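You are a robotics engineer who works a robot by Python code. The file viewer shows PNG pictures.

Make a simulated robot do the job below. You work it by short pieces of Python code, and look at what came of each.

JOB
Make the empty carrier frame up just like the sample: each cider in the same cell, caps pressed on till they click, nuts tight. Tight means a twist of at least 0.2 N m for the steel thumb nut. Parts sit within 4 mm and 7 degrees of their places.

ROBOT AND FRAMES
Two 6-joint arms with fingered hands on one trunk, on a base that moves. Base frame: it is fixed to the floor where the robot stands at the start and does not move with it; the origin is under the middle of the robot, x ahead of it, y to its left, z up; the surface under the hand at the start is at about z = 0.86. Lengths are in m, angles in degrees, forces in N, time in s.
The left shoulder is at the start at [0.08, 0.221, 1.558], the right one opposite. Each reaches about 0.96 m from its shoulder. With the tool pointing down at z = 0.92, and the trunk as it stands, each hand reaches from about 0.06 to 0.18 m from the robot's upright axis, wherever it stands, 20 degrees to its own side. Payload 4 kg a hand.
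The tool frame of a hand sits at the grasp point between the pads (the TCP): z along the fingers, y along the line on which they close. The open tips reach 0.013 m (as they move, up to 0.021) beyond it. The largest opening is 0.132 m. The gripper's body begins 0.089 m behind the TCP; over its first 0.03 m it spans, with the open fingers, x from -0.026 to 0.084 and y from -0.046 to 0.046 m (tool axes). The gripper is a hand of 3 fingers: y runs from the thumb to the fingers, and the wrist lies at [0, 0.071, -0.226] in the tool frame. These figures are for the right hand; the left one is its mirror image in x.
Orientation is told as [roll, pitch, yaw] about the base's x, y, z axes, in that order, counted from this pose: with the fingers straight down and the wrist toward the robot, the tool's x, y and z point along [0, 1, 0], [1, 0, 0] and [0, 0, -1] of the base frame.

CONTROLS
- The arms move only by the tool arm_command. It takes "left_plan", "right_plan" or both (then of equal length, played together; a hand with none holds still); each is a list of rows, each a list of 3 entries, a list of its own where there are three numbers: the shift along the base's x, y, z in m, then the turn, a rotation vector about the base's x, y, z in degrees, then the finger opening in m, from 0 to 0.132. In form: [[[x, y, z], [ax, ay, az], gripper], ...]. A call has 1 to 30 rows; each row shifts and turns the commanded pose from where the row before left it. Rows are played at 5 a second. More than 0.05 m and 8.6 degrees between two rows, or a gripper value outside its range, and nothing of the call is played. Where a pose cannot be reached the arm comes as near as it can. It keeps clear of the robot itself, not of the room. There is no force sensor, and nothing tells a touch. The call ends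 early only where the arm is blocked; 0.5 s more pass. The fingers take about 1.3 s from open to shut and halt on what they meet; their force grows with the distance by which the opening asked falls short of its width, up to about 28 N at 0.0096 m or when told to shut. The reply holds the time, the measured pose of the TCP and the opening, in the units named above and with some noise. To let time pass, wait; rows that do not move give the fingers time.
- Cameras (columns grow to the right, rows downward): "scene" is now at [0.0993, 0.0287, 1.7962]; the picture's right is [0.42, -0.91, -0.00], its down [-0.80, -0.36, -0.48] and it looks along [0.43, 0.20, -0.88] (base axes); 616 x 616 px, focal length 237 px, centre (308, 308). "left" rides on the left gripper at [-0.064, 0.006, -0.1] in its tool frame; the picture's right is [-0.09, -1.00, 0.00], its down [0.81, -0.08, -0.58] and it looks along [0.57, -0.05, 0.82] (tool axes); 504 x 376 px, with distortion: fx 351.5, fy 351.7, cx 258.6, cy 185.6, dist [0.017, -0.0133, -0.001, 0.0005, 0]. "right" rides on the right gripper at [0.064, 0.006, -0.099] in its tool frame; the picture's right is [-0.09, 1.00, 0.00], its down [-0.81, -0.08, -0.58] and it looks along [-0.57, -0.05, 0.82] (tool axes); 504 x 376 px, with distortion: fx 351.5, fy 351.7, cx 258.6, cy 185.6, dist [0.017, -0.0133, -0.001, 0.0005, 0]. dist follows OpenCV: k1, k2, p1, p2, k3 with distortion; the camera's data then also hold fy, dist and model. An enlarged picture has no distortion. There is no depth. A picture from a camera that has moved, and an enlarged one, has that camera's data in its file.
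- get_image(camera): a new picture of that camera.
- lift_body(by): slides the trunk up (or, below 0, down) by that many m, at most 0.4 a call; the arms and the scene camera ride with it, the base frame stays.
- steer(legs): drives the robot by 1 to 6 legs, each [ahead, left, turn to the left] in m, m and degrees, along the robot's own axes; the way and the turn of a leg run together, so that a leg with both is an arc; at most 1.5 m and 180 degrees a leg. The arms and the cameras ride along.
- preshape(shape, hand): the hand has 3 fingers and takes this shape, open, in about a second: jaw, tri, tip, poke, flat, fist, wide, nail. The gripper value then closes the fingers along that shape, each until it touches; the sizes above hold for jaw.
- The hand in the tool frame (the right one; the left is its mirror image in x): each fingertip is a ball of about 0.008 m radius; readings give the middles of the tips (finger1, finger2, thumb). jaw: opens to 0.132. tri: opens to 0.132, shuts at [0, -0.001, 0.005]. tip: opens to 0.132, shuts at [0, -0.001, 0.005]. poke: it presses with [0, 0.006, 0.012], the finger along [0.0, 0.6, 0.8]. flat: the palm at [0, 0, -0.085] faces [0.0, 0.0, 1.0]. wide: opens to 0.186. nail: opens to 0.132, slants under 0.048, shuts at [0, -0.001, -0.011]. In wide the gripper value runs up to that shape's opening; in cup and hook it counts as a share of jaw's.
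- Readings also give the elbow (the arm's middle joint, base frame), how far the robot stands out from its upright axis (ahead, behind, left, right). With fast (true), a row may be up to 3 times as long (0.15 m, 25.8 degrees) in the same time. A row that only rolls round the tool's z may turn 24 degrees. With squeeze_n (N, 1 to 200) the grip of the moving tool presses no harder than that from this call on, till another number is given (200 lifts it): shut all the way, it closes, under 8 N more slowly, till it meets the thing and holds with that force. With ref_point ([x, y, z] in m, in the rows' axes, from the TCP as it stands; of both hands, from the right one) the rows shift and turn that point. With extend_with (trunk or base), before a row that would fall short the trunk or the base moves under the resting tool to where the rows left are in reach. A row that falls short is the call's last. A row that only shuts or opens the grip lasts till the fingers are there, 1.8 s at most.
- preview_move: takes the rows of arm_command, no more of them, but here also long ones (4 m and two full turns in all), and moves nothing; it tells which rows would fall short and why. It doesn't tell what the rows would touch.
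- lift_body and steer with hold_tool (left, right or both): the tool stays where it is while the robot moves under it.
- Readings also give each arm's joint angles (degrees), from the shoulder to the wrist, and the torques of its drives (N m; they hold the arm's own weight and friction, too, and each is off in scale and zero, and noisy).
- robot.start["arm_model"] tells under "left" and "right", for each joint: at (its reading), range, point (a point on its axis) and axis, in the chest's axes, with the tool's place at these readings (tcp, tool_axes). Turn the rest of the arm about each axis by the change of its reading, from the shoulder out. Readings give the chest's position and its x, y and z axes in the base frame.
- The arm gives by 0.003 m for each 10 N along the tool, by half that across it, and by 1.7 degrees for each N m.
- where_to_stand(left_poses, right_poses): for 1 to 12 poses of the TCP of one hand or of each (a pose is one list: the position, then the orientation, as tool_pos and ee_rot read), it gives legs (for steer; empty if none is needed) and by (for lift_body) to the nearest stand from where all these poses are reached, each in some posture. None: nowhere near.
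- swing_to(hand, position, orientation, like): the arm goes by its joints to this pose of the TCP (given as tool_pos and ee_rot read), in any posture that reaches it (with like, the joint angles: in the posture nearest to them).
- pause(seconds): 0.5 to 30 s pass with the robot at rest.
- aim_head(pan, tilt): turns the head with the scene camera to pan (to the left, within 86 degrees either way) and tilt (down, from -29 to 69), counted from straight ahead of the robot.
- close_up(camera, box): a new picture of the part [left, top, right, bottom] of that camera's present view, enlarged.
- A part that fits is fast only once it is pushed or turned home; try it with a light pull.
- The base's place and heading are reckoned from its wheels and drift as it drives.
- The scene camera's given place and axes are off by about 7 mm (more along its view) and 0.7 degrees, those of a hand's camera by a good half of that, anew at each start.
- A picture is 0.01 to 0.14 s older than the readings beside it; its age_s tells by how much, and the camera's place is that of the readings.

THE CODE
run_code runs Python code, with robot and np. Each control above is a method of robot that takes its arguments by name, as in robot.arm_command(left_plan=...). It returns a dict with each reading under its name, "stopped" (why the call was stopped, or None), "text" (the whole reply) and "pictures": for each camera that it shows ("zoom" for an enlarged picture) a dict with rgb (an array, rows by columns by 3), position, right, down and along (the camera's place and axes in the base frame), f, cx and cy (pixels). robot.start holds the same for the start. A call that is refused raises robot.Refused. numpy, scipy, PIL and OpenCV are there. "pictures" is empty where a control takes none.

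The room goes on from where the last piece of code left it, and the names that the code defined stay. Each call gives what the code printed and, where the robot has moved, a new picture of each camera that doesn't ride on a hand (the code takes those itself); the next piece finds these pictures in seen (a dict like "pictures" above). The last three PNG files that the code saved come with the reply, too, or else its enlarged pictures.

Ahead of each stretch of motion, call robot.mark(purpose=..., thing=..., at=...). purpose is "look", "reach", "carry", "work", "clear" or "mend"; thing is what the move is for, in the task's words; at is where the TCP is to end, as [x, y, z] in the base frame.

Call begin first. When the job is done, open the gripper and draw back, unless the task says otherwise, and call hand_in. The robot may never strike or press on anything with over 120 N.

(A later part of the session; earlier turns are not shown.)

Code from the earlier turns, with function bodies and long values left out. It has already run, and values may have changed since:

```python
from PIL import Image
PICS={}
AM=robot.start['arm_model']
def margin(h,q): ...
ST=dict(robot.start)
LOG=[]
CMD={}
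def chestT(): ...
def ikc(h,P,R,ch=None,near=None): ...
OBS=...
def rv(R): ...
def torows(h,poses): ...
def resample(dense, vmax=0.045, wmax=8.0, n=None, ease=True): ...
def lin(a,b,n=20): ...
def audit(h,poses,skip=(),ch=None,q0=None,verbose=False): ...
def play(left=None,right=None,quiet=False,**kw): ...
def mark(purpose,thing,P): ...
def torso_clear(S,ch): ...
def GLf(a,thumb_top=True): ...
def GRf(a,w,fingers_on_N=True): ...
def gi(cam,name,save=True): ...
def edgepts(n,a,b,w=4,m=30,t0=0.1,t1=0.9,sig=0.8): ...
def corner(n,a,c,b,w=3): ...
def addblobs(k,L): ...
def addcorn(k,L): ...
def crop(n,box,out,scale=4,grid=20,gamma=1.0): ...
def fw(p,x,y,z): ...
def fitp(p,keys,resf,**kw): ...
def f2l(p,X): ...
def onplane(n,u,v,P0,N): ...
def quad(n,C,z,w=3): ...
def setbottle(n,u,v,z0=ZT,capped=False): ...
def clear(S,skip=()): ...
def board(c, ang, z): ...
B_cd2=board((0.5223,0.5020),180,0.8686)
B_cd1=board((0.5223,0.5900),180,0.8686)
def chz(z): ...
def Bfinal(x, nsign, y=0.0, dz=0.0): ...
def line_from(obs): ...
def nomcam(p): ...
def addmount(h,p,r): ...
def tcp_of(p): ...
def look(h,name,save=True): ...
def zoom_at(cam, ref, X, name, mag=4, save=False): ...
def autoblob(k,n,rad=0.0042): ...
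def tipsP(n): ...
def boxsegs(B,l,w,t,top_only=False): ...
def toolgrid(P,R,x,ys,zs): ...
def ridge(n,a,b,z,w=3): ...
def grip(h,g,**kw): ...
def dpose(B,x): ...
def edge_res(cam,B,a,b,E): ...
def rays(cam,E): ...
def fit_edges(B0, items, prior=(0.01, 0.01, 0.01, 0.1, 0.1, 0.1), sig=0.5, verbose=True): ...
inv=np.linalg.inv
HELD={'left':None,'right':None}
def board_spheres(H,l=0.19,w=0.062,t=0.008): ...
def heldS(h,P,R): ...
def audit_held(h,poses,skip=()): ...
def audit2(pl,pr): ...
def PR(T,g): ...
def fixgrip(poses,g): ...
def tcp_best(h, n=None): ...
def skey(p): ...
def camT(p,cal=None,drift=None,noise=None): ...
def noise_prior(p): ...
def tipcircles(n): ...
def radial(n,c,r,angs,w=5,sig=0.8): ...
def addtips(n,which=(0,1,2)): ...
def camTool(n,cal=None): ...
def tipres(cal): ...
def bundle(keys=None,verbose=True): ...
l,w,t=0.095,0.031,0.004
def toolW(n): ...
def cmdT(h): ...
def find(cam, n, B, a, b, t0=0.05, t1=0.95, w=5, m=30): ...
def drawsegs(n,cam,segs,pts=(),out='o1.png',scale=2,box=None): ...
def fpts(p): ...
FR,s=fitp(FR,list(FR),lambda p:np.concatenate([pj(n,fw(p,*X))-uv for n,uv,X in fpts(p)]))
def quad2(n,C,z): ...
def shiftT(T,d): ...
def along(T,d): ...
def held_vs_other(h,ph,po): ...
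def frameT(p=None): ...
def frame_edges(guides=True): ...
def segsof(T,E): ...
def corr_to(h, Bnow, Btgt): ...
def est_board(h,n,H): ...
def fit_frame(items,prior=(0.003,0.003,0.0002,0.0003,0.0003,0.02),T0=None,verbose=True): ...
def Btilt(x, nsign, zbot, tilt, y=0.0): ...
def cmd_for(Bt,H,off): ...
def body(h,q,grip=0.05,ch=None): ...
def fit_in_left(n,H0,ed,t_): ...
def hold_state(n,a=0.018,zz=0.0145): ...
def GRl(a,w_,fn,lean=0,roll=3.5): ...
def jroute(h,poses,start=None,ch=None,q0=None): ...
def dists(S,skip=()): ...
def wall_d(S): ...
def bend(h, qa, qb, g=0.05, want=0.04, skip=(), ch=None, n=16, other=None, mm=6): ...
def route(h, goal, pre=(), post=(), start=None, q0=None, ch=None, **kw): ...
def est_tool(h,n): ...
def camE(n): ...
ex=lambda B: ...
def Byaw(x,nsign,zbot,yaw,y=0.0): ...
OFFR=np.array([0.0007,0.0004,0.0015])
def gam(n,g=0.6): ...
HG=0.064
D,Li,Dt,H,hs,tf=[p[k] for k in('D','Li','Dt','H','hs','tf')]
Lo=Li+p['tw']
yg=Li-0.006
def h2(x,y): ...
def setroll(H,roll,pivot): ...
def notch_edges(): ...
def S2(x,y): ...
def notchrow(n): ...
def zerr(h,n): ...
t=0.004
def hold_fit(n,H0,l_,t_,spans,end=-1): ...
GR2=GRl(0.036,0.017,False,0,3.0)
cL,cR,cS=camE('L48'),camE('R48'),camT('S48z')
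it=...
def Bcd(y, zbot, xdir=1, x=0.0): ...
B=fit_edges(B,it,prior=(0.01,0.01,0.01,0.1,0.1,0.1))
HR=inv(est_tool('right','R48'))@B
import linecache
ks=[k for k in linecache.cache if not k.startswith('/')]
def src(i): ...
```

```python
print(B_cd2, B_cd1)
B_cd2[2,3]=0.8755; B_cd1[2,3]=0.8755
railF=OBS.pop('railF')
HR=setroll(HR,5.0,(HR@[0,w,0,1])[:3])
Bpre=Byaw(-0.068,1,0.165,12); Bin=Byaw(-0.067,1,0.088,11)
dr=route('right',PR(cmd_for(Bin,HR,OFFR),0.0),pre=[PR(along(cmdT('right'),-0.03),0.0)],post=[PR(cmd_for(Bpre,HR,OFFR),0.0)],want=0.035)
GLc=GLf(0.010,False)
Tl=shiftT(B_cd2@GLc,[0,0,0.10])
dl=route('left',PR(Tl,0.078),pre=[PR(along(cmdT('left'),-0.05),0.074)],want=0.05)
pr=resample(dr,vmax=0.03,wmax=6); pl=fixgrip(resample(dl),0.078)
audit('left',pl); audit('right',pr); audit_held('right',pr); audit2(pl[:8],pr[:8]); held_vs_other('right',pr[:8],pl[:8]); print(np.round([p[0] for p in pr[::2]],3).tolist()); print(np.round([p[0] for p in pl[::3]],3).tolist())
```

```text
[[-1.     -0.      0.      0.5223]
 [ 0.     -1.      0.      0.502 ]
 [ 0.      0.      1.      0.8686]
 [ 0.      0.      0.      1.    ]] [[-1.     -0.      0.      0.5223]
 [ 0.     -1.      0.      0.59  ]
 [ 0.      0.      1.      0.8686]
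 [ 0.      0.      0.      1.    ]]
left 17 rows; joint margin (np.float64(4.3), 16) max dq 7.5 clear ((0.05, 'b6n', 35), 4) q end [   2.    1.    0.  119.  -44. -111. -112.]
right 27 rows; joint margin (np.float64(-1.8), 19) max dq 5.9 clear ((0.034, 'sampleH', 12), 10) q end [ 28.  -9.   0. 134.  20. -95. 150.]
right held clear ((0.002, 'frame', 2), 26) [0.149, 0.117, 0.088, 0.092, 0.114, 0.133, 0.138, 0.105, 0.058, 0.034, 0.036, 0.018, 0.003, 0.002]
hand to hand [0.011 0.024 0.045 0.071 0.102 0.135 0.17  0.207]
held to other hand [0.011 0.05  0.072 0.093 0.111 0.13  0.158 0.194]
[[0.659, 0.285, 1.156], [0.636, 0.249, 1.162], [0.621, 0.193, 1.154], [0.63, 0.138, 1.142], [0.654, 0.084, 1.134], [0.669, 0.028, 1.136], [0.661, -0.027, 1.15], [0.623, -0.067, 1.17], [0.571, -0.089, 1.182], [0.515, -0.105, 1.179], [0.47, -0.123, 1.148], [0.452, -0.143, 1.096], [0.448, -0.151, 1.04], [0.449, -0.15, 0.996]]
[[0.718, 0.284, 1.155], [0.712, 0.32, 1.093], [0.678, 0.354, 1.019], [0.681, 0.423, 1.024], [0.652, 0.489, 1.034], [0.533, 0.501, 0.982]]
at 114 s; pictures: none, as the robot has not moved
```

```python
print(AM['right']['range'])
for x,zb,yw in[(0.09,0.14,25),(0.09,0.14,-25),(0.03,0.13,25),(-0.03,0.125,25),(-0.067,0.125,20),(-0.067,0.165,12),(-0.067,0.12,0),(-0.067,0.088,11),(-0.067,0.01,0)]:
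    T=cmd_for(Byaw(x,1,zb,yw),HR,OFFR); q=ikc('right',T[:3,3],T[:3,:3]); print(x,zb,yw,np.round(q),round(margin('right',q),1),clear(body('right',q,0.006)),clear(heldS('right',T[:3,3],T[:3,:3])),round(torso_clear(body('right',q,0.006),chestT()),3))
for dz in(0.10,0.06,0.03,0.0):
  for Bc in(B_cd2,B_cd1):
    T=shiftT(Bc@GLc,[0,0,dz]); q=ikc('left',T[:3,3],T[:3,:3]); print(dz,np.round(q),margin('left',q),clear(body('left',q,0.078),skip=('table',)))
```

```text
[[-107.0, 107.0], [-66.0, 124.0], [0.0, 0.0], [2.0, 147.0], [-164.0, 164.0], [-115.0, 115.0], [-172.0, 172.0]]
0.09 0.14 25 [  20.   16.    0.  114.   24. -101.  147.] 13.8 (0.054, 'frame', 25) (0.01, 'frame', 48) 0.089
0.09 0.14 -25 [  14.   18.    0.  110.   -8.  -94. -170.] 1.7 (0.04, 'sampleH', 11) (0.01, 'frame', 0) 0.093
0.03 0.13 25 [  24.    7.    0.  124.   25. -103.  145.] 11.7 (0.036, 'frame', 21) (0.01, 'frame', 48) 0.056
-0.03 0.125 25 [  28.   -1.    0.  132.   27. -105.  143.] 9.7 (0.031, 'frame', 35) (0.009, 'frame', 3) 0.035
-0.067 0.125 20 [  30.   -6.    0.  138.   26. -105.  145.] 9.4 (0.038, 'frame', 35) (0.006, 'frame', 2) 0.02
-0.067 0.165 12 [  28.   -1.    0.  141.   22. -110.  155.] 5.4 (0.048, 'frame', 32) (0.01, 'frame', 0) 0.034
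-0.067 0.12 0 [ 25.  -6.   0. 137.  13. -98. 162.] 10.0 (0.043, 'frame', 21) (0.007, 'frame', 0) 0.018
-0.067 0.088 11 [ 28.  -9.   0. 134.  20. -95. 150.] 13.1 (0.037, 'frame', 21) (0.002, 'frame', 2) 0.008
-0.067 0.01 0 [ 25. -14.   0. 124.  13. -77. 157.] 14.8 (0.01, 'ldiv', 32) (0.001, 'frame', 0) -0.004
0.1 [   2.    1.    0.  119.  -44. -111. -112.] 4.330049620853046 (0.156, 'b4', 32)
0.1 [  16.    3.    0.  116.  -40. -103. -121.] 12.41031361048556 (0.094, 'b4', 29)
0.06 [   2.   -1.    0.  114.  -42. -106. -107.] 9.350785758632668 (0.138, 'nut2', 27)
0.06 [  16.    1.    0.  112.  -39.  -97. -116.] 17.647300605011168 (0.09, 'b4', 32)
0.03 [   2.   -2.    0.  110.  -41. -102. -103.] 13.133023183078464 (0.127, 'nut2', 27)
0.03 [  16.   -0.    0.  108.  -38.  -93. -113.] 21.564889140149802 (0.09, 'b4', 32)
0.0 [   2.   -3.    0.  106.  -41.  -98. -100.] 16.922337955399385 (0.12, 'nut2', 30)
0.0 [  16.   -1.    0.  103.  -38.  -90. -110.] 25.471575473497765 (0.09, 'b4', 32)
at 114 s; pictures: none, as the robot has not moved
```

```python
C=lambda x,zb,yw:PR(cmd_for(Byaw(x,1,zb,yw),HR,OFFR),0.0)
dr=route('right',C(-0.067,0.088,12),pre=[PR(along(cmdT('right'),-0.03),0.0)],post=[C(0.085,0.16,25),C(0.02,0.13,26),C(-0.035,0.122,25),C(-0.064,0.108,19)],want=0.03)
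Tl=shiftT(B_cd2@GLc,[0,0,0.07])
dl=route('left',PR(Tl,0.078),pre=[PR(along(cmdT('left'),-0.05),0.074)],want=0.05)
pr=resample(dr,vmax=0.03,wmax=6); pl=fixgrip(resample(dl,vmax=0.035),0.078)
audit('left',pl); audit('right',pr); audit_held('right',pr); audit2(pl[:8],pr[:8]); held_vs_other('right',pr[:8],pl[:8]); print(np.round([p[0] for p in pr[::2]],3).tolist()); print(np.round([p[0] for p in pl[::3]],3).tolist())
print([clear(heldS('right',p[0],p[1]))[0] for p in pr[-14:]])
n=max(len(pl),len(pr)); print(n)
pl+= [pl[-1]]*(n-len(pl))
print(robot.preview_move(left_plan=torows('left',pl[:30]),right_plan=torows('right',pr[:30]))['text'])
```

```text
left 20 rows; joint margin (np.float64(8.1), 19) max dq 8.6 clear ((0.05, 'b6n', 35), 4) q end [   2.   -1.    0.  115.  -42. -107. -108.]
right 25 rows; joint margin (np.float64(10.0), 21) max dq 5.0 clear ((0.03, 'sampleH', 12), 8) q end [ 28.  -9.   0. 134.  21. -95. 149.]
right held clear ((0.003, 'frame', 2), 24) [0.149, 0.133, 0.116, 0.107, 0.102, 0.103, 0.1, 0.062, 0.021, 0.01, 0.01, 0.007, 0.003]
hand to hand [0.011 0.02  0.029 0.049 0.078 0.111 0.147 0.188]
held to other hand [0.006 0.049 0.071 0.087 0.097 0.111 0.133 0.165]
[[0.659, 0.285, 1.156], [0.659, 0.249, 1.156], [0.662, 0.193, 1.139], [0.658, 0.137, 1.125], [0.653, 0.079, 1.118], [0.651, 0.021, 1.119], [0.647, -0.037, 1.117], [0.632, -0.091, 1.102], [0.607, -0.138, 1.079], [0.563, -0.156, 1.054], [0.509, -0.155, 1.035], [0.454, -0.152, 1.02], [0.448, -0.151, 0.996]]
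[[0.716, 0.28, 1.155], [0.716, 0.325, 1.103], [0.67, 0.329, 1.014], [0.644, 0.38, 0.963], [0.664, 0.472, 0.994], [0.618, 0.522, 0.993], [0.528, 0.504, 0.951]]
[0.103, 0.1, 0.085, 0.062, 0.039, 0.021, 0.011, 0.01, 0.011, 0.01, 0.009, 0.007, 0.004, 0.003]
25
every row is in reach
left fingertips at the last pose, as now bent (base frame): [[0.399, 0.548, 0.942], [0.423, 0.553, 0.942], [0.393, 0.64, 0.943]]
right fingertips at the last pose, as now bent (base frame): [[0.466, -0.072, 0.993], [0.457, -0.05, 0.992], [0.479, -0.054, 0.992]]
at 114 s; pictures: scene
```

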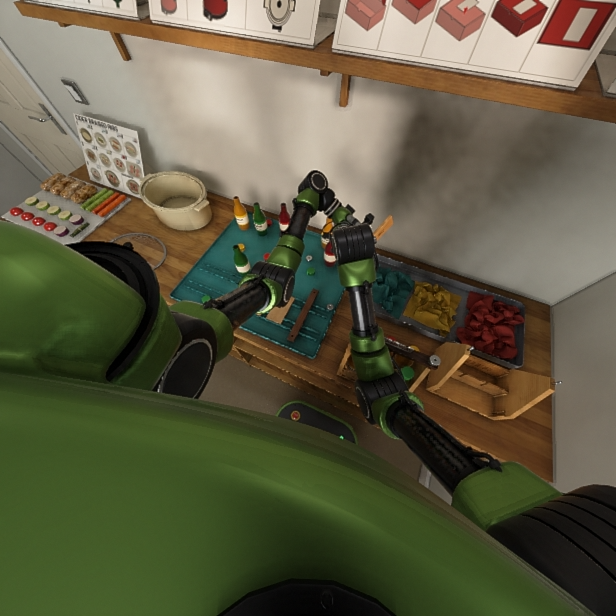

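```python
mark('carry','front side rail',(Bfinal(-0.067,1)@inv(HR))[:3,3])
pr=[tuple(CMD['right'])]+pr
r=play(left=pl,right=pr); look('right','R49',False); look('left','L49',False)
gi('scene','S49',False); zoom_at('scene','S49',fw(FR,-0.04,0.01,0.08),'S49f',mag=6); F=frameT()
B=est_tool('right','R49')@HR; print(inv(F)@B)
drawsegs('S49f',camT('S49f'),segsof(F,frame_edges())+boxsegs(B,0.19,0.062,0.008),out='o1.png',scale=1.6)
drawsegs('R49',camE('R49'),segsof(F,frame_edges())+boxsegs(B,0.19,0.062,0.008),out='o2.png',scale=2)
drawsegs('L49',camE('L49'),boxsegs(B_cd2,0.124,0.062,0.006,True)+boxsegs(B_cd1,0.124,0.062,0.006,True),out='o3.png',scale=2);
```

```text
left P [0.5141 0.5047 0.9481] rpy [  0.    0.2 -90. ] err mm [1.8 2.7 2.6] rot [ 0.2 -0.   0. ] grip 0.0771 q [3.1, -0.7, 0.0, 115.5, -42.3, -106.8, -108.7] tq [0.82, 7.24, 0.04, 5.8, -0.51, 0.09, 0.04]
right P [ 0.4496 -0.15    0.9962] rpy [   0.8   -5.1 -169.9] err mm [1.3 0.6 0.5] rot [-0.2  0.1  0.1] grip 0.0059 q [27.7, -9.6, 0.0, 134.4, 20.2, -95.3, 149.0] tq [-3.3, 3.84, -0.52, 7.59, -0.2, 0.32, -0.01]
R49 tcp [ 0.4496 -0.1492  0.9965] err mm [1.3 1.4 0.9] rot [-0.21  0.11  0.11]
L49 tcp [0.5144 0.5055 0.945 ] err mm [ 2.1  3.5 -0.5] rot [ 0.09  0.1  -0.04]
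[[-0.2094  0.0014  0.9778 -0.0664]
 [ 0.9778  0.0039  0.2094  0.0006]
 [-0.0035  1.     -0.0022  0.1183]
 [ 0.      0.      0.      1.    ]]
at 120 s; pictures: scene, o1.png, o2.png, o3.png
```

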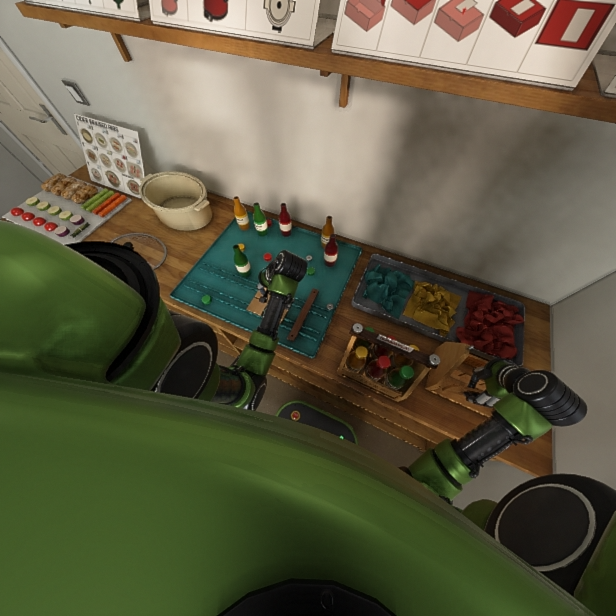

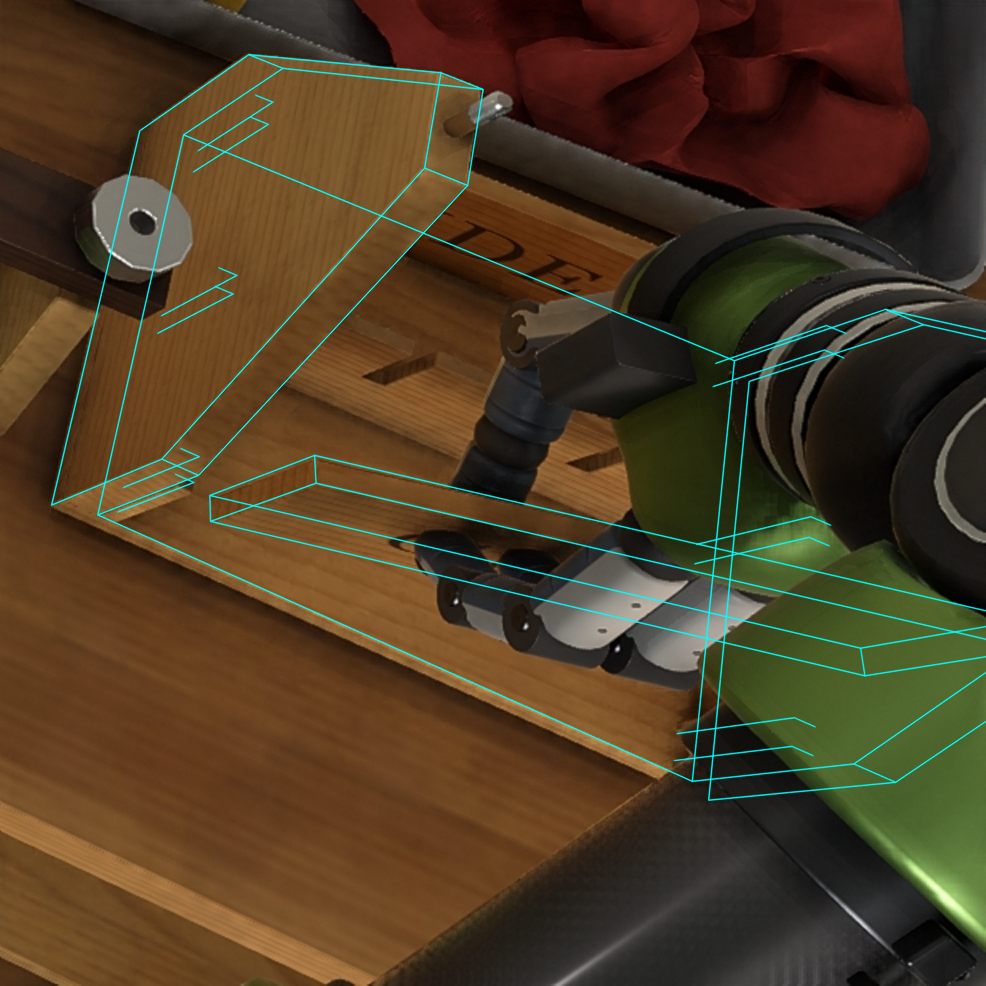

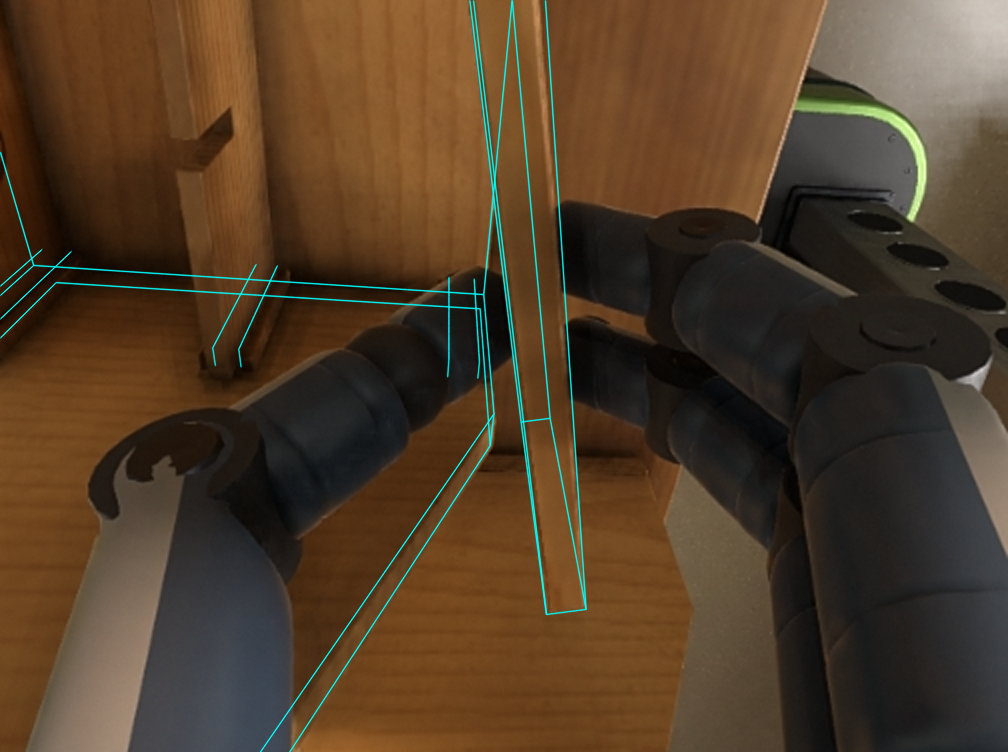

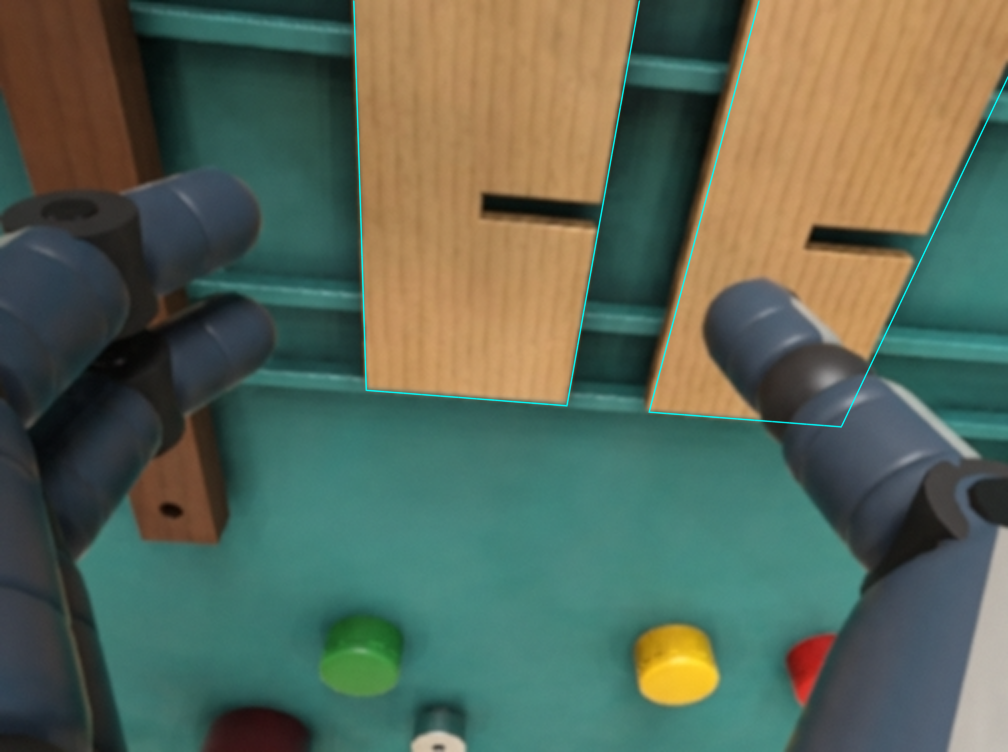

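```python
zoom_at('right','R49',fw(FR,-0.055,0.093,0.06),'R49g',mag=3); zoom_at('scene','S49',fw(FR,-0.06,0.06,0.09),'S49b',mag=11)
drawsegs(gam('R49g'),camE('R49g'),segsof(F,frame_edges()),out='o1.png',scale=2)
drawsegs(gam('S49b',0.6),camT('S49b'),[],out='o2.png',scale=1.7)
drawsegs(gam('S49b',0.6),camT('S49b'),segsof(F,frame_edges())+boxsegs(B,0.19,0.062,0.008),out='o3.png',scale=1.7);
```

```text
at 120 s; pictures: o1.png, o2.png, o3.png
```

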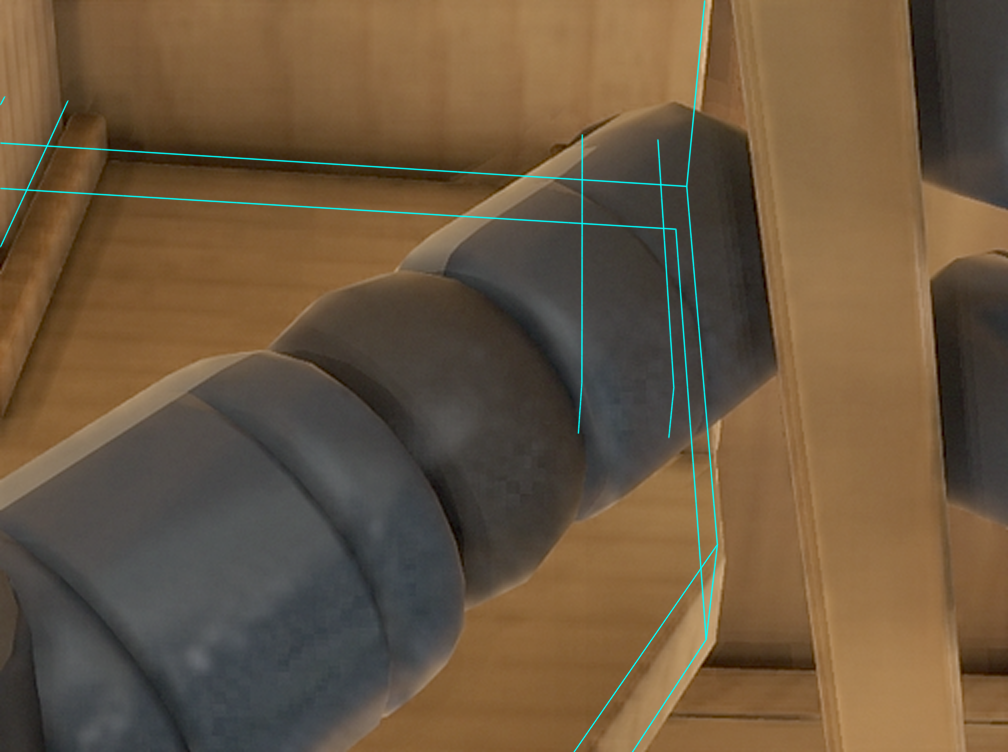

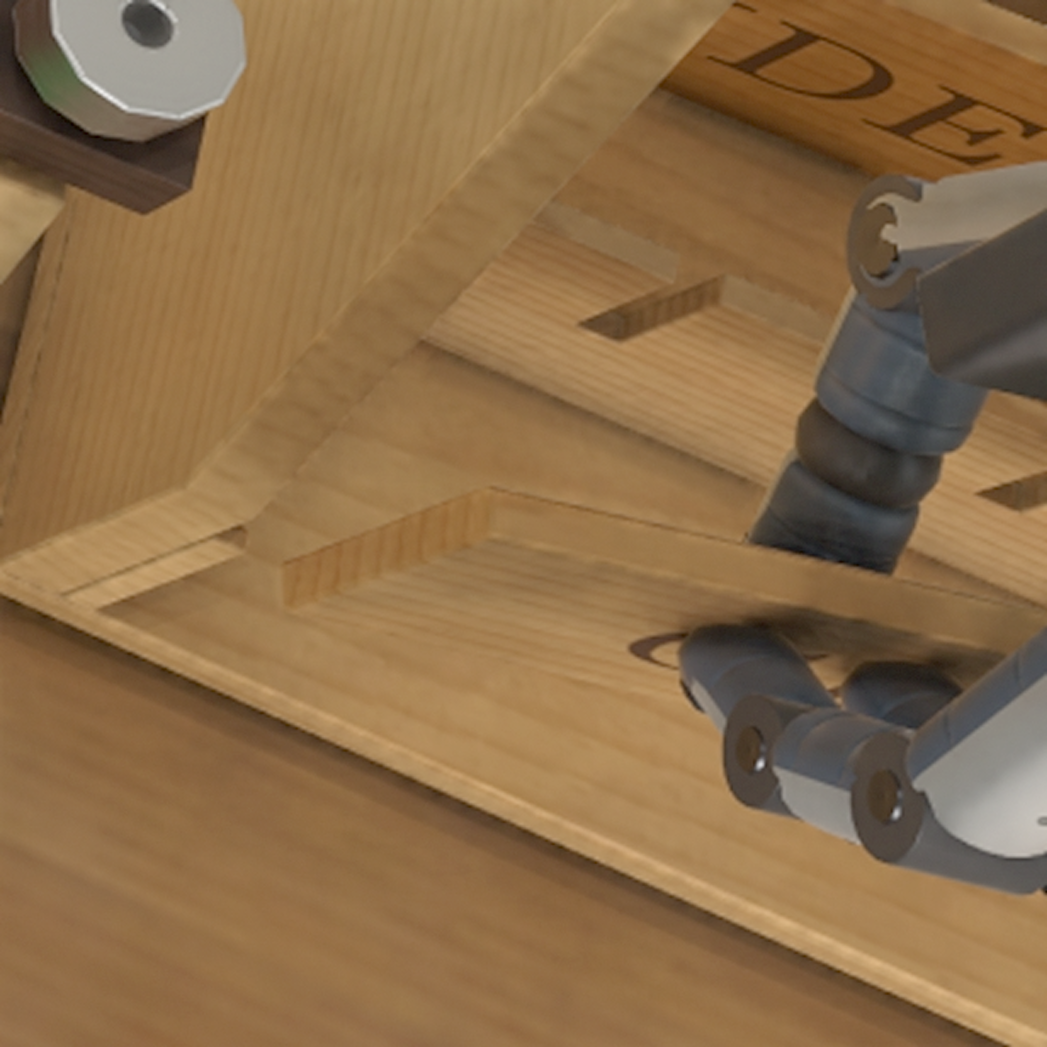

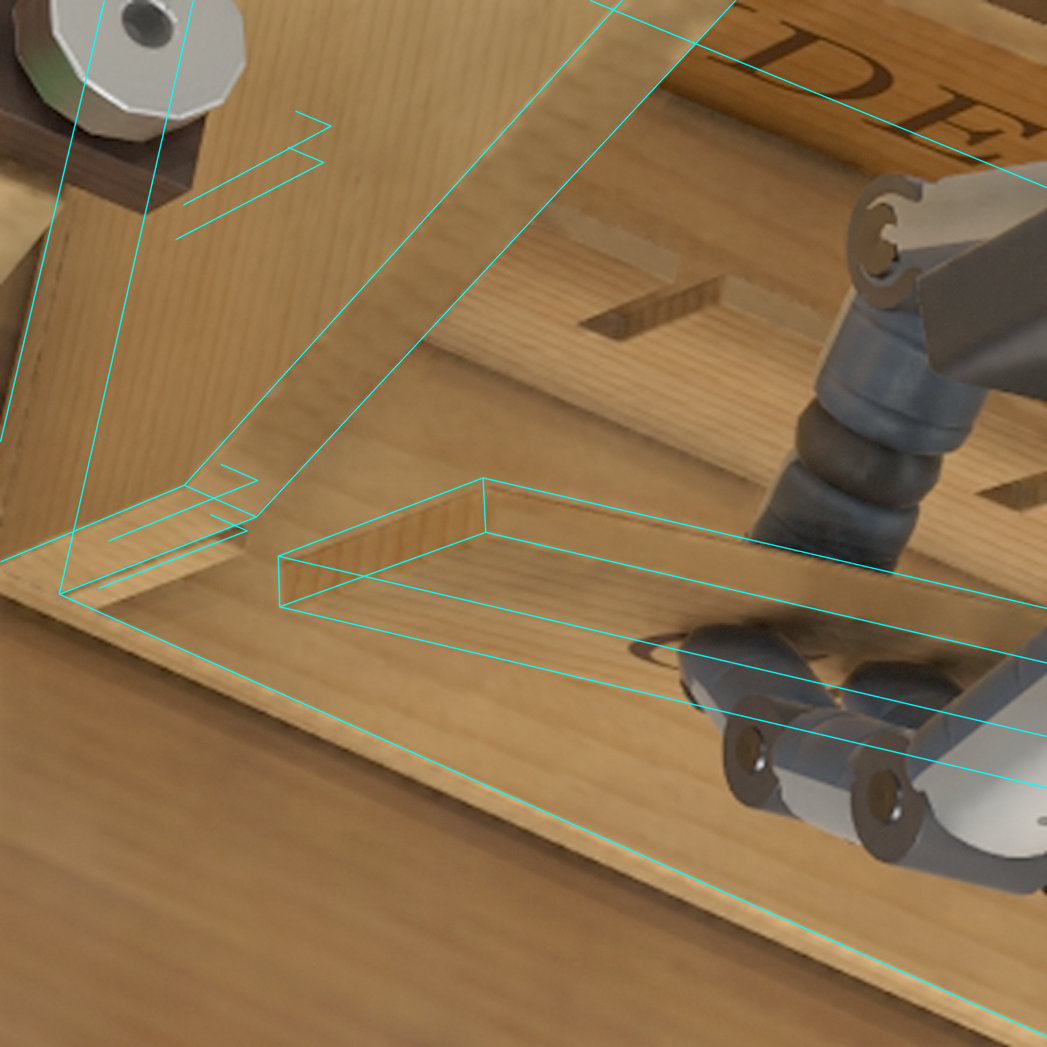

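```python
k=lambda x,y,s=1.7:((x+0.5)/s-0.5,(y+0.5)/s-0.5)
cS=camT('S49b'); n='S49b_'
F_it=[(cS,(-D,Li,tf),(-D,Li,hs),edgepts(n,k(62,595),k(243,522),2,m=12)),(cS,(-D,yg,tf),(-D,yg,HG),edgepts(n,k(97,610),k(245,549),2,m=12)),(cS,(-D,Li,hs),(-Dt,Li,H),edgepts(n,k(420,342),k(730,3),3)),
      (cS,(-D,Li,0),(-D,-Li,0),edgepts(n,k(30,612),k(1010,1047),3))]
Fs=fit_edges(F,F_it,prior=(0.002,0.002,0.0005,0.001,0.001,0.003))
S_it=[(cS,(l,-w,t),(l,w,t),edgepts(n,k(283,565),k(492,488),3,m=16)),(cS,(l,-w,-t),(l,w,-t),edgepts(n,k(284,607),k(493,537),3,m=16)),(cS,(l,-w,-t),(l,-w,t),edgepts(n,k(283,565),k(284,607),3,m=6)),(cS,(l,w,t),(-l,w,t),edgepts(n,k(492,488),k(1040,606),3))]
Bs=fit_edges(B,S_it,prior=(0.002,0.002,0.0007,0.003,0.02,0.003))
print(inv(Fs)@Bs); print('ends',[(inv(Fs)@Bs@[s*l,-w,0,1])[:3] for s in(1,-1)])
cg=camTool('R49g'); cr=camTool('R49'); TW=est_tool('right','R49'); F0=inv(TW)@F; nG='R49g_'
G_it=[(cg,(0,Li,tf),(-0.06,Li,tf),edgepts(nG,h2(110,157),h2(520,183),3,m=20)),(cg,(-D,Li,tf),(-D,-Li,tf),edgepts(nG,h2(702,105),h2(712,2),3,m=8)),(cg,(-D,Li,hs),(-Dt,Li,H),edgepts(nG,h2(718,560),h2(583,750),3,m=12)),(cg,(-0.0075,Li,tf),(-0.0075,Li,HG),edgepts(nG,h2(105,160),h2(5,410),3,m=12))]
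Ft=fit_edges(F0,G_it,prior=(0.002,0.002,0.001,0.003,0.003,0.003),sig=0.7); print(inv(Ft)@HR)
drawsegs(nG,cg,segsof(Ft,frame_edges())+boxsegs(HR,0.19,0.062,0.008),pts=np.concatenate([x[3] for x in G_it]),out='o1.png',scale=2)
drawsegs(n,cS,segsof(Fs,frame_edges())+boxsegs(Bs,0.19,0.062,0.008),pts=np.concatenate([x[3] for x in F_it+S_it]),out='o2.png',scale=1.7);
```

```text
shift mm [-0.6  0.4 -0. ] turn [ 0.03 -0.   -0.02] sd [0.2 0.3 0.5] [0.05 0.06 0.09] res px [1.43, 0.36, 0.15, 0.12]
shift mm [-0.9 -0.7 -0.1] turn [-0.08  0.32 -0.  ] sd [0.7 1.4 0.5] [0.14 0.14 0.15] res px [0.18, 0.64, 0.06, 0.35]
[[-0.2152  0.0001  0.9766 -0.0657]
 [ 0.9766  0.0041  0.2152 -0.0007]
 [-0.004   1.     -0.001   0.1177]
 [ 0.      0.      0.      1.    ]]
ends [array([-0.0861,  0.092 ,  0.0863]), array([-0.0452, -0.0936,  0.087 ])]
shift mm [-0.6  0.   2.3] turn [ 0.11  0.21 -0.06] sd [0.3 0.1 0.4] [0.21 0.13 0.17] res px [0.15, 0.13, 0.14, 0.22]
[[-0.2103 -0.0022  0.9776 -0.0662]
 [ 0.9776  0.0059  0.2103  0.0008]
 [-0.0062  1.      0.0009  0.1158]
 [ 0.      0.      0.      1.    ]]
at 120 s; pictures: o1.png, o2.png
```

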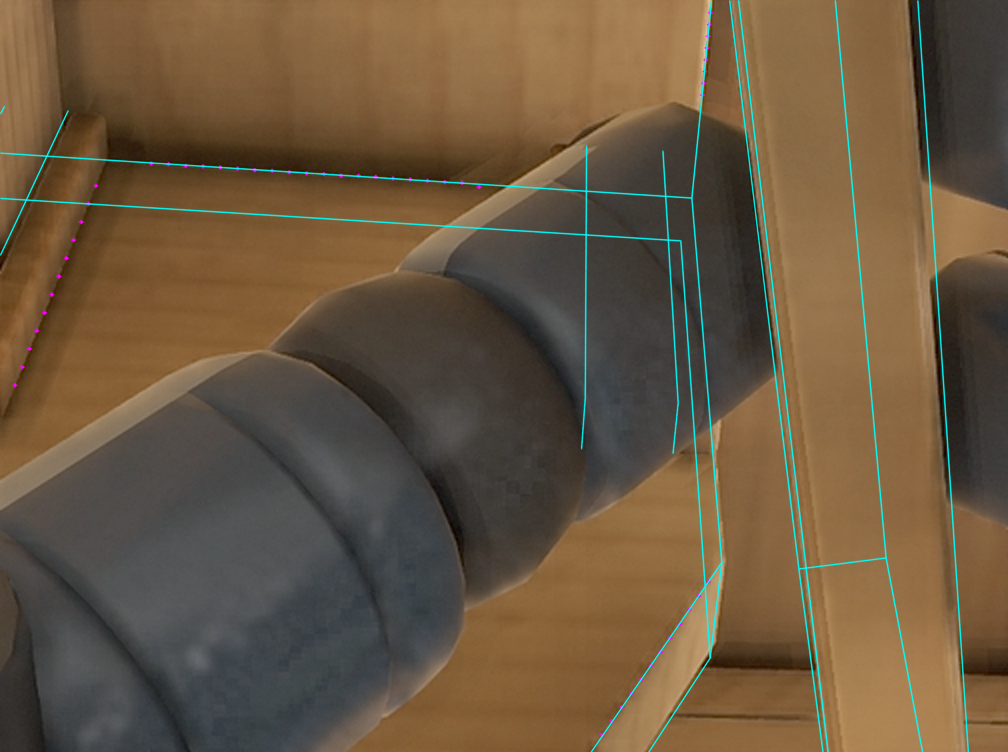

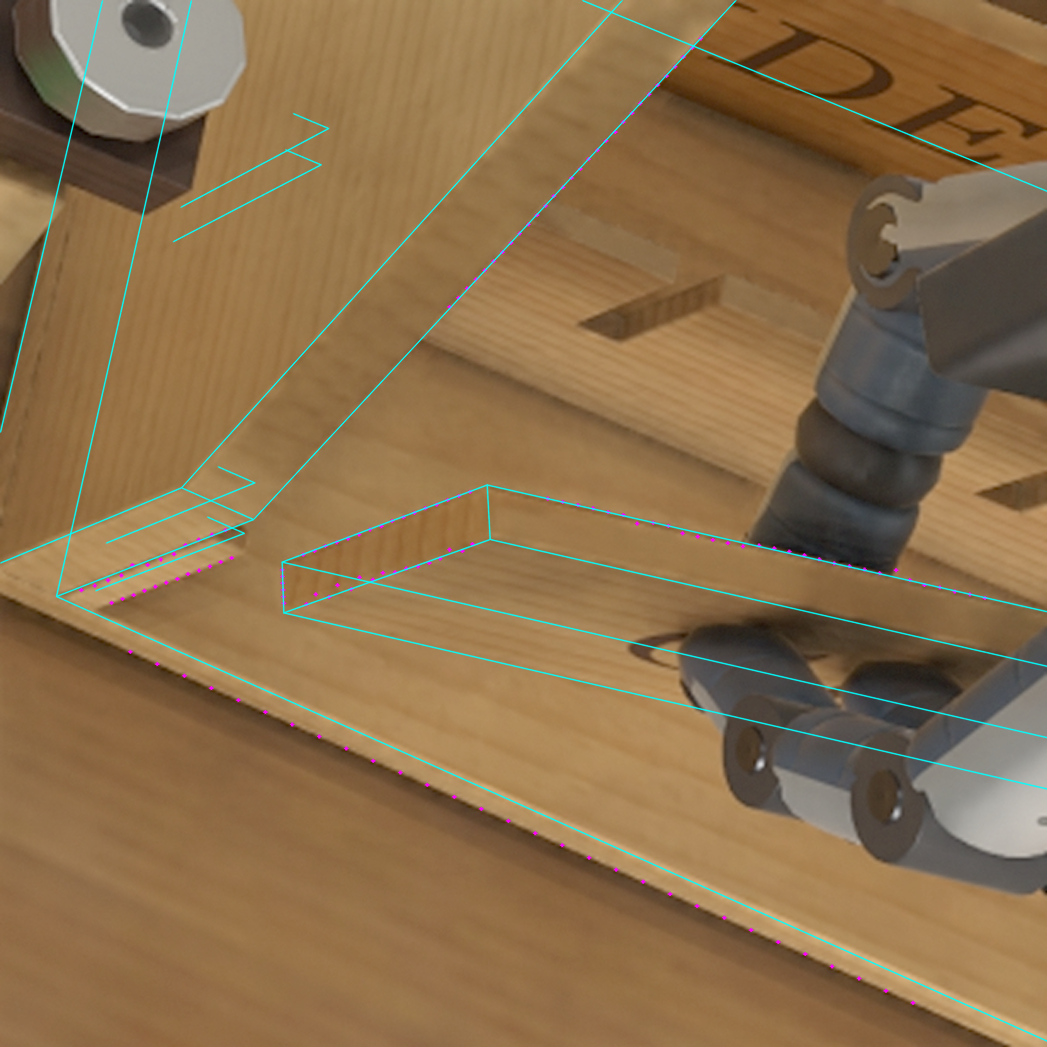

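```python
Brel=inv(F)@B; Brel[:3,3]=[-0.0661,0.0002,0.1175]; Bnow=F@Brel
Ta=corr_to('right',Bnow,Byaw(-0.067,1,0.078,4)); Tb=corr_to('right',Bnow,Byaw(-0.067,1,0.072,0)); Tc=corr_to('right',Bnow,Byaw(-0.067,1,0.0675,0))
pr=resample(lin(CMD['right'],PR(Ta,0.0))+lin(PR(Ta,0.0),PR(Tb,0.0))[1:]+lin(PR(Tb,0.0),PR(Tc,0.0))[1:],vmax=0.008,wmax=3.5); audit('right',pr)
r=play(right=pr); look('right','R50',False); zoom_at('right','R50',fw(FR,-0.06,0.09,0.045),'R50g',mag=3)
gi('scene','S50',False); zoom_at('scene','S50',fw(FR,-0.06,0.055,0.07),'S50b',mag=11)
B=est_tool('right','R50')@HR; print(inv(F)@B)
drawsegs(gam('R50g'),camE('R50g'),segsof(F,frame_edges()),out='o1.png',scale=2)
drawsegs(gam('S50b',0.6),camT('S50b'),[],out='o2.png',scale=1.7)
drawsegs(gam('R50'),camE('R50'),segsof(F,frame_edges())+boxsegs(B,0.19,0.062,0.008),out='o3.png',scale=2);
```

```text
right 6 rows; joint margin (np.float64(11.9), 4) max dq 2.6 clear ((0.029, 'frame', 21), 5) q end [ 25. -11.   0. 131.  13. -88. 160.]
right P [ 0.4564 -0.1493  0.9777] rpy [  0.3  -5.1 178.2] err mm [1.3 0.8 0.9] rot [0.1 0.2 0.2] grip 0.0058 q [25.2, -10.8, 0.0, 131.9, 13.1, -88.4, 159.8] tq [-3.46, 3.31, -0.33, 7.9, -0.27, 0.36, -0.04]
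R50 tcp [ 0.4563 -0.1492  0.9771] err mm [1.2 0.9 0.3] rot [0.14 0.24 0.3 ]
[[-0.0029  0.0019  1.     -0.0674]
 [ 1.     -0.0054  0.0029  0.0006]
 [ 0.0054  1.     -0.0019  0.0991]
 [ 0.      0.      0.      1.    ]]
at 122 s; pictures: scene, o1.png, o2.png, o3.png
```

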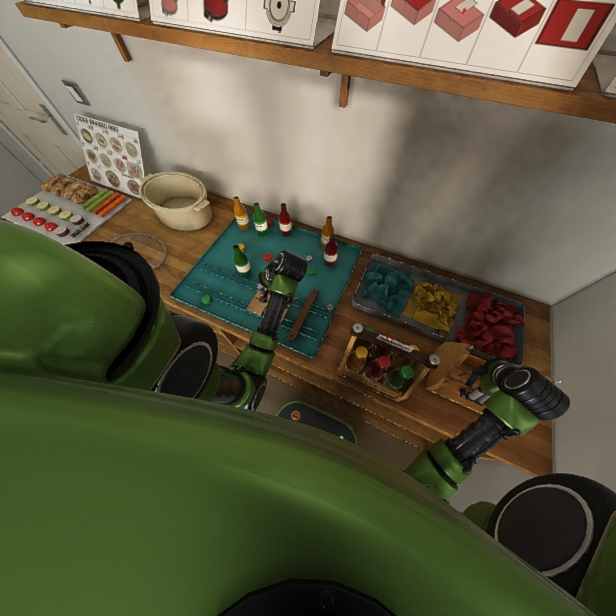

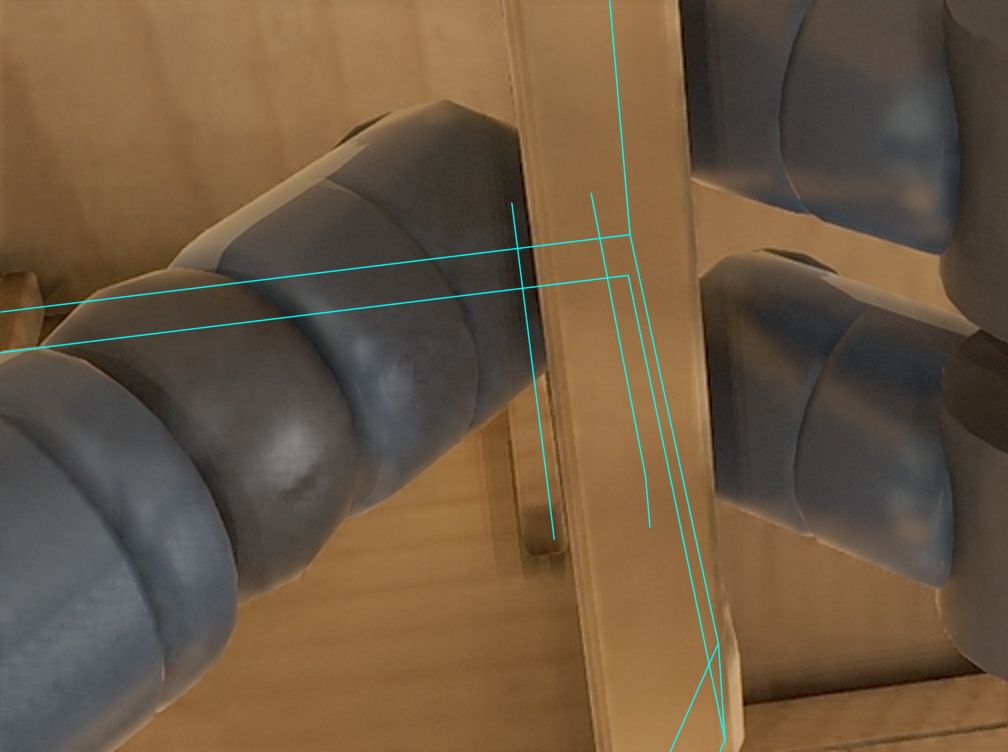

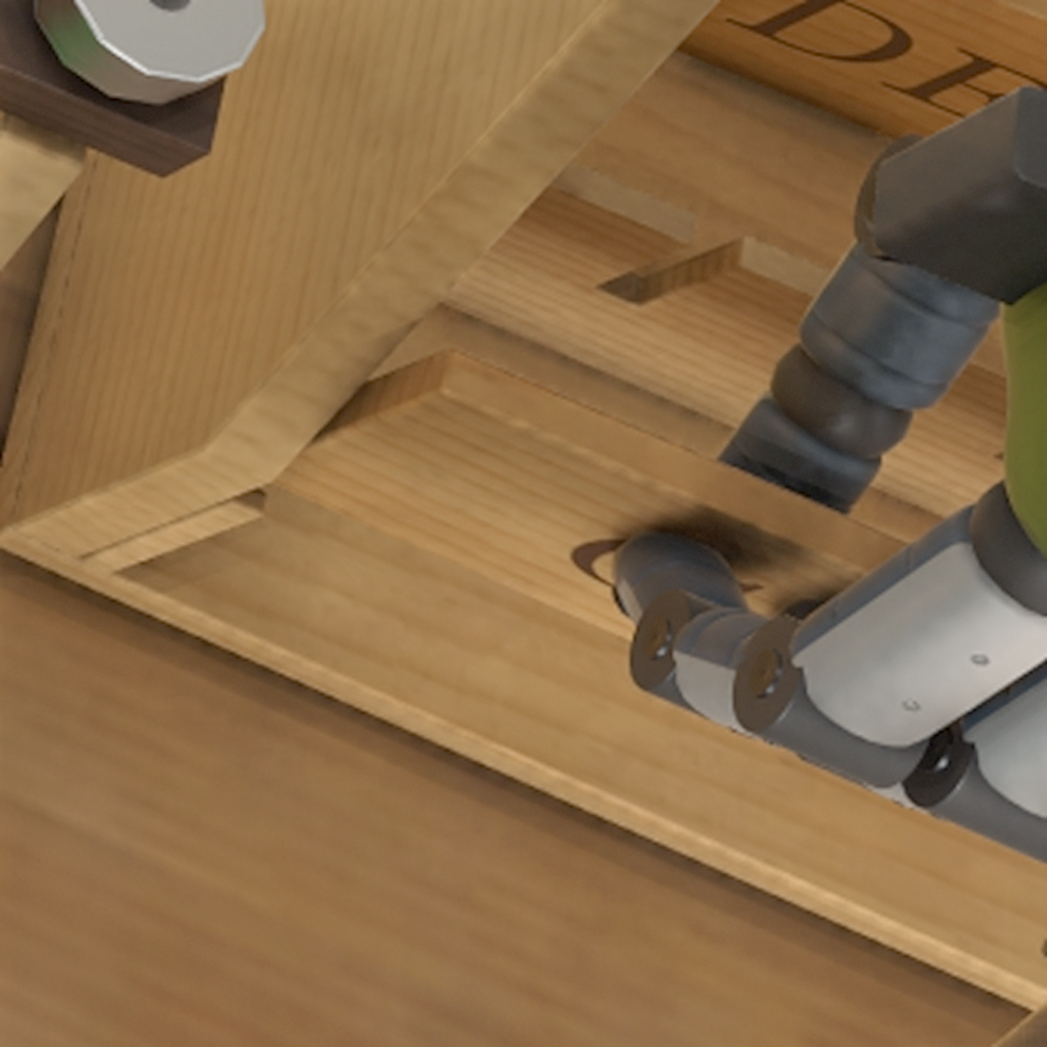

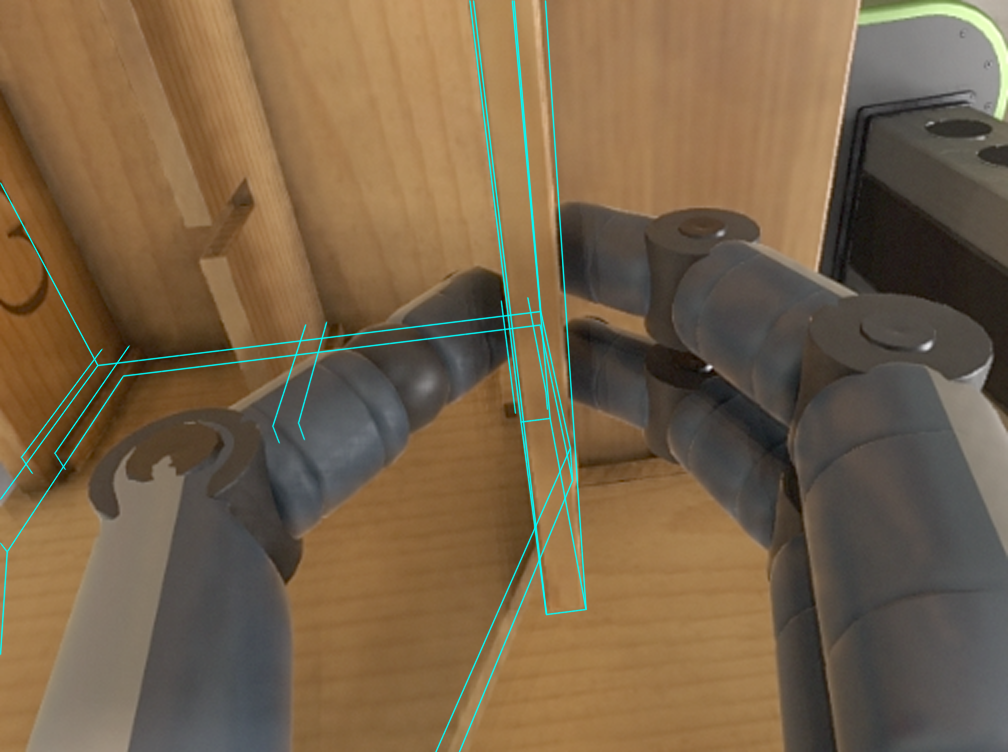

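```python
cg=camTool('R50g'); cr=camTool('R50'); TW=est_tool('right','R50'); F0=inv(TW)@F; nG='R50g_'
G_it=[(cg,(-0.0585,yg,tf),(-0.0585,yg,HG),edgepts(nG,h2(508,410),h2(519,505),2,m=12)),(cg,(-0.0625,yg,tf),(-0.0625,yg,HG),edgepts(nG,h2(548,385),h2(561,505),1.5,m=12)),
      (cg,(-D,Lo,tf),(-D,Lo,hs),edgepts(nG,h2(737,655),h2(744,740),2,m=8)),
      find(cr,'R50_',F0,(-D,Li,hs),(-Dt,Li,H),0.3,0.55,4),(cr,(0.06,Li,tf),(0,Li,tf),edgepts('R50_',h2(135,362),h2(232,350),3,m=8))]
Ft=fit_edges(F0,G_it,prior=(0.002,0.002,0.001,0.002,0.002,0.003),sig=0.7)
R_it=[find(cg,nG,HR,(-l,w,t),(l,w,t),0.56,0.86,6),find(cg,nG,HR,(-l,w,-t),(l,w,-t),0.56,0.83,6),find(cr,'R50_',HR,(-l,w,t),(l,w,t),0.42,0.53,3),find(cr,'R50_',HR,(-l,w,-t),(l,w,-t),0.42,0.50,3)]
Hh=fit_edges(HR,R_it,prior=(0.0005,0.0005,0.001,0.001,0.005,0.001))
for Hx in(HR,Hh): print('bottom ends',[np.round((inv(Ft)@Hx@[s*l,-w,0,1])[:3],4) for s in(1,-1)])
drawsegs(nG,cg,segsof(Ft,frame_edges())+boxsegs(Hh,0.19,0.062,0.008),pts=np.concatenate([x[3] for x in G_it[:3]+R_it[:2]]),out='o1.png',scale=2)
cS=camT('S50b'); n='S50b_'
F_it=[(cS,(-D,Li,tf),(-D,Li,hs),edgepts(n,k(80,557),k(262,485),2,m=12)),(cS,(-D,yg,tf),(-D,yg,HG),edgepts(n,k(115,573),k(263,513),2,m=12)),(cS,(-D,Li,hs),(-Dt,Li,H),edgepts(n,k(440,303),k(715,3),3)),
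      (cS,(-D,Li,0),(-D,-Li,0),edgepts(n,k(30,566),k(1010,1015),4))]
Fs=fit_edges(F,F_it,prior=(0.002,0.002,0.0005,0.001,0.001,0.003))
S_it=[(cS,(l,-w,t),(l,w,t),edgepts(n,k(372,380),k(447,351),3,m=8)),(cS,(l,-w,-t),(l,w,-t),edgepts(n,k(318,440),k(440,392),3,m=12)),(cS,(l,-w,-t),(-l,-w,-t),edgepts(n,k(275,490),k(620,640),3)),(cS,(l,w,t),(-l,w,t),edgepts(n,k(450,350),k(900,533),3))]
Bs=fit_edges(B,S_it,prior=(0.002,0.001,0.0007,0.003,0.01,0.003))
print(inv(Fs)@Bs); print('ends',[(inv(Fs)@Bs@[s*l,-w,0,1])[:3] for s in(1,-1)])
drawsegs(n,cS,segsof(Fs,frame_edges())+boxsegs(Bs,0.19,0.062,0.008),pts=np.concatenate([x[3] for x in F_it+S_it]),out='o2.png',scale=1.7);
```

```text
shift mm [ 1.2 -2.4  3.9] turn [ 0.03 -0.05  1.46] sd [0.3 0.6 0.8] [0.12 0.13 0.2 ] res px [0.2, 0.61, 1.68, 0.3, 0.18]
shift mm [ 0.  -0.7  0.5] turn [0.   0.27 0.01] sd [0.5 0.4 0. ] [0.06 0.05 0.06] res px [0.19, 0.32, 0.27, 0.24]
bottom ends [array([-0.0663,  0.0999,  0.0647]), array([-0.0706, -0.09  ,  0.0637])]
bottom ends [array([-0.0662,  0.0999,  0.0639]), array([-0.0696, -0.09  ,  0.063 ])]
shift mm [-1.4 -0.  -0.1] turn [-0.03  0.01 -0.41] sd [0.2 0.4 0.5] [0.06 0.06 0.11] res px [1.52, 0.36, 0.15, 0.39]
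shift mm [ 1.2 -0.2  0.6] turn [-0.5   0.33 -0.03] sd [0.5 0.9 0.5] [0.13 0.24 0.17] res px [1.76, 1.23, 0.29, 0.95]
[[-0.0159 -0.007   0.9998 -0.0654]
 [ 0.9999 -0.0054  0.0159  0.0014]
 [ 0.0053  1.      0.0071  0.0989]
 [ 0.      0.      0.      1.    ]]
ends [array([-0.0667,  0.0966,  0.0684]), array([-0.0637, -0.0934,  0.0674])]
at 122 s; pictures: o1.png, o2.png
```

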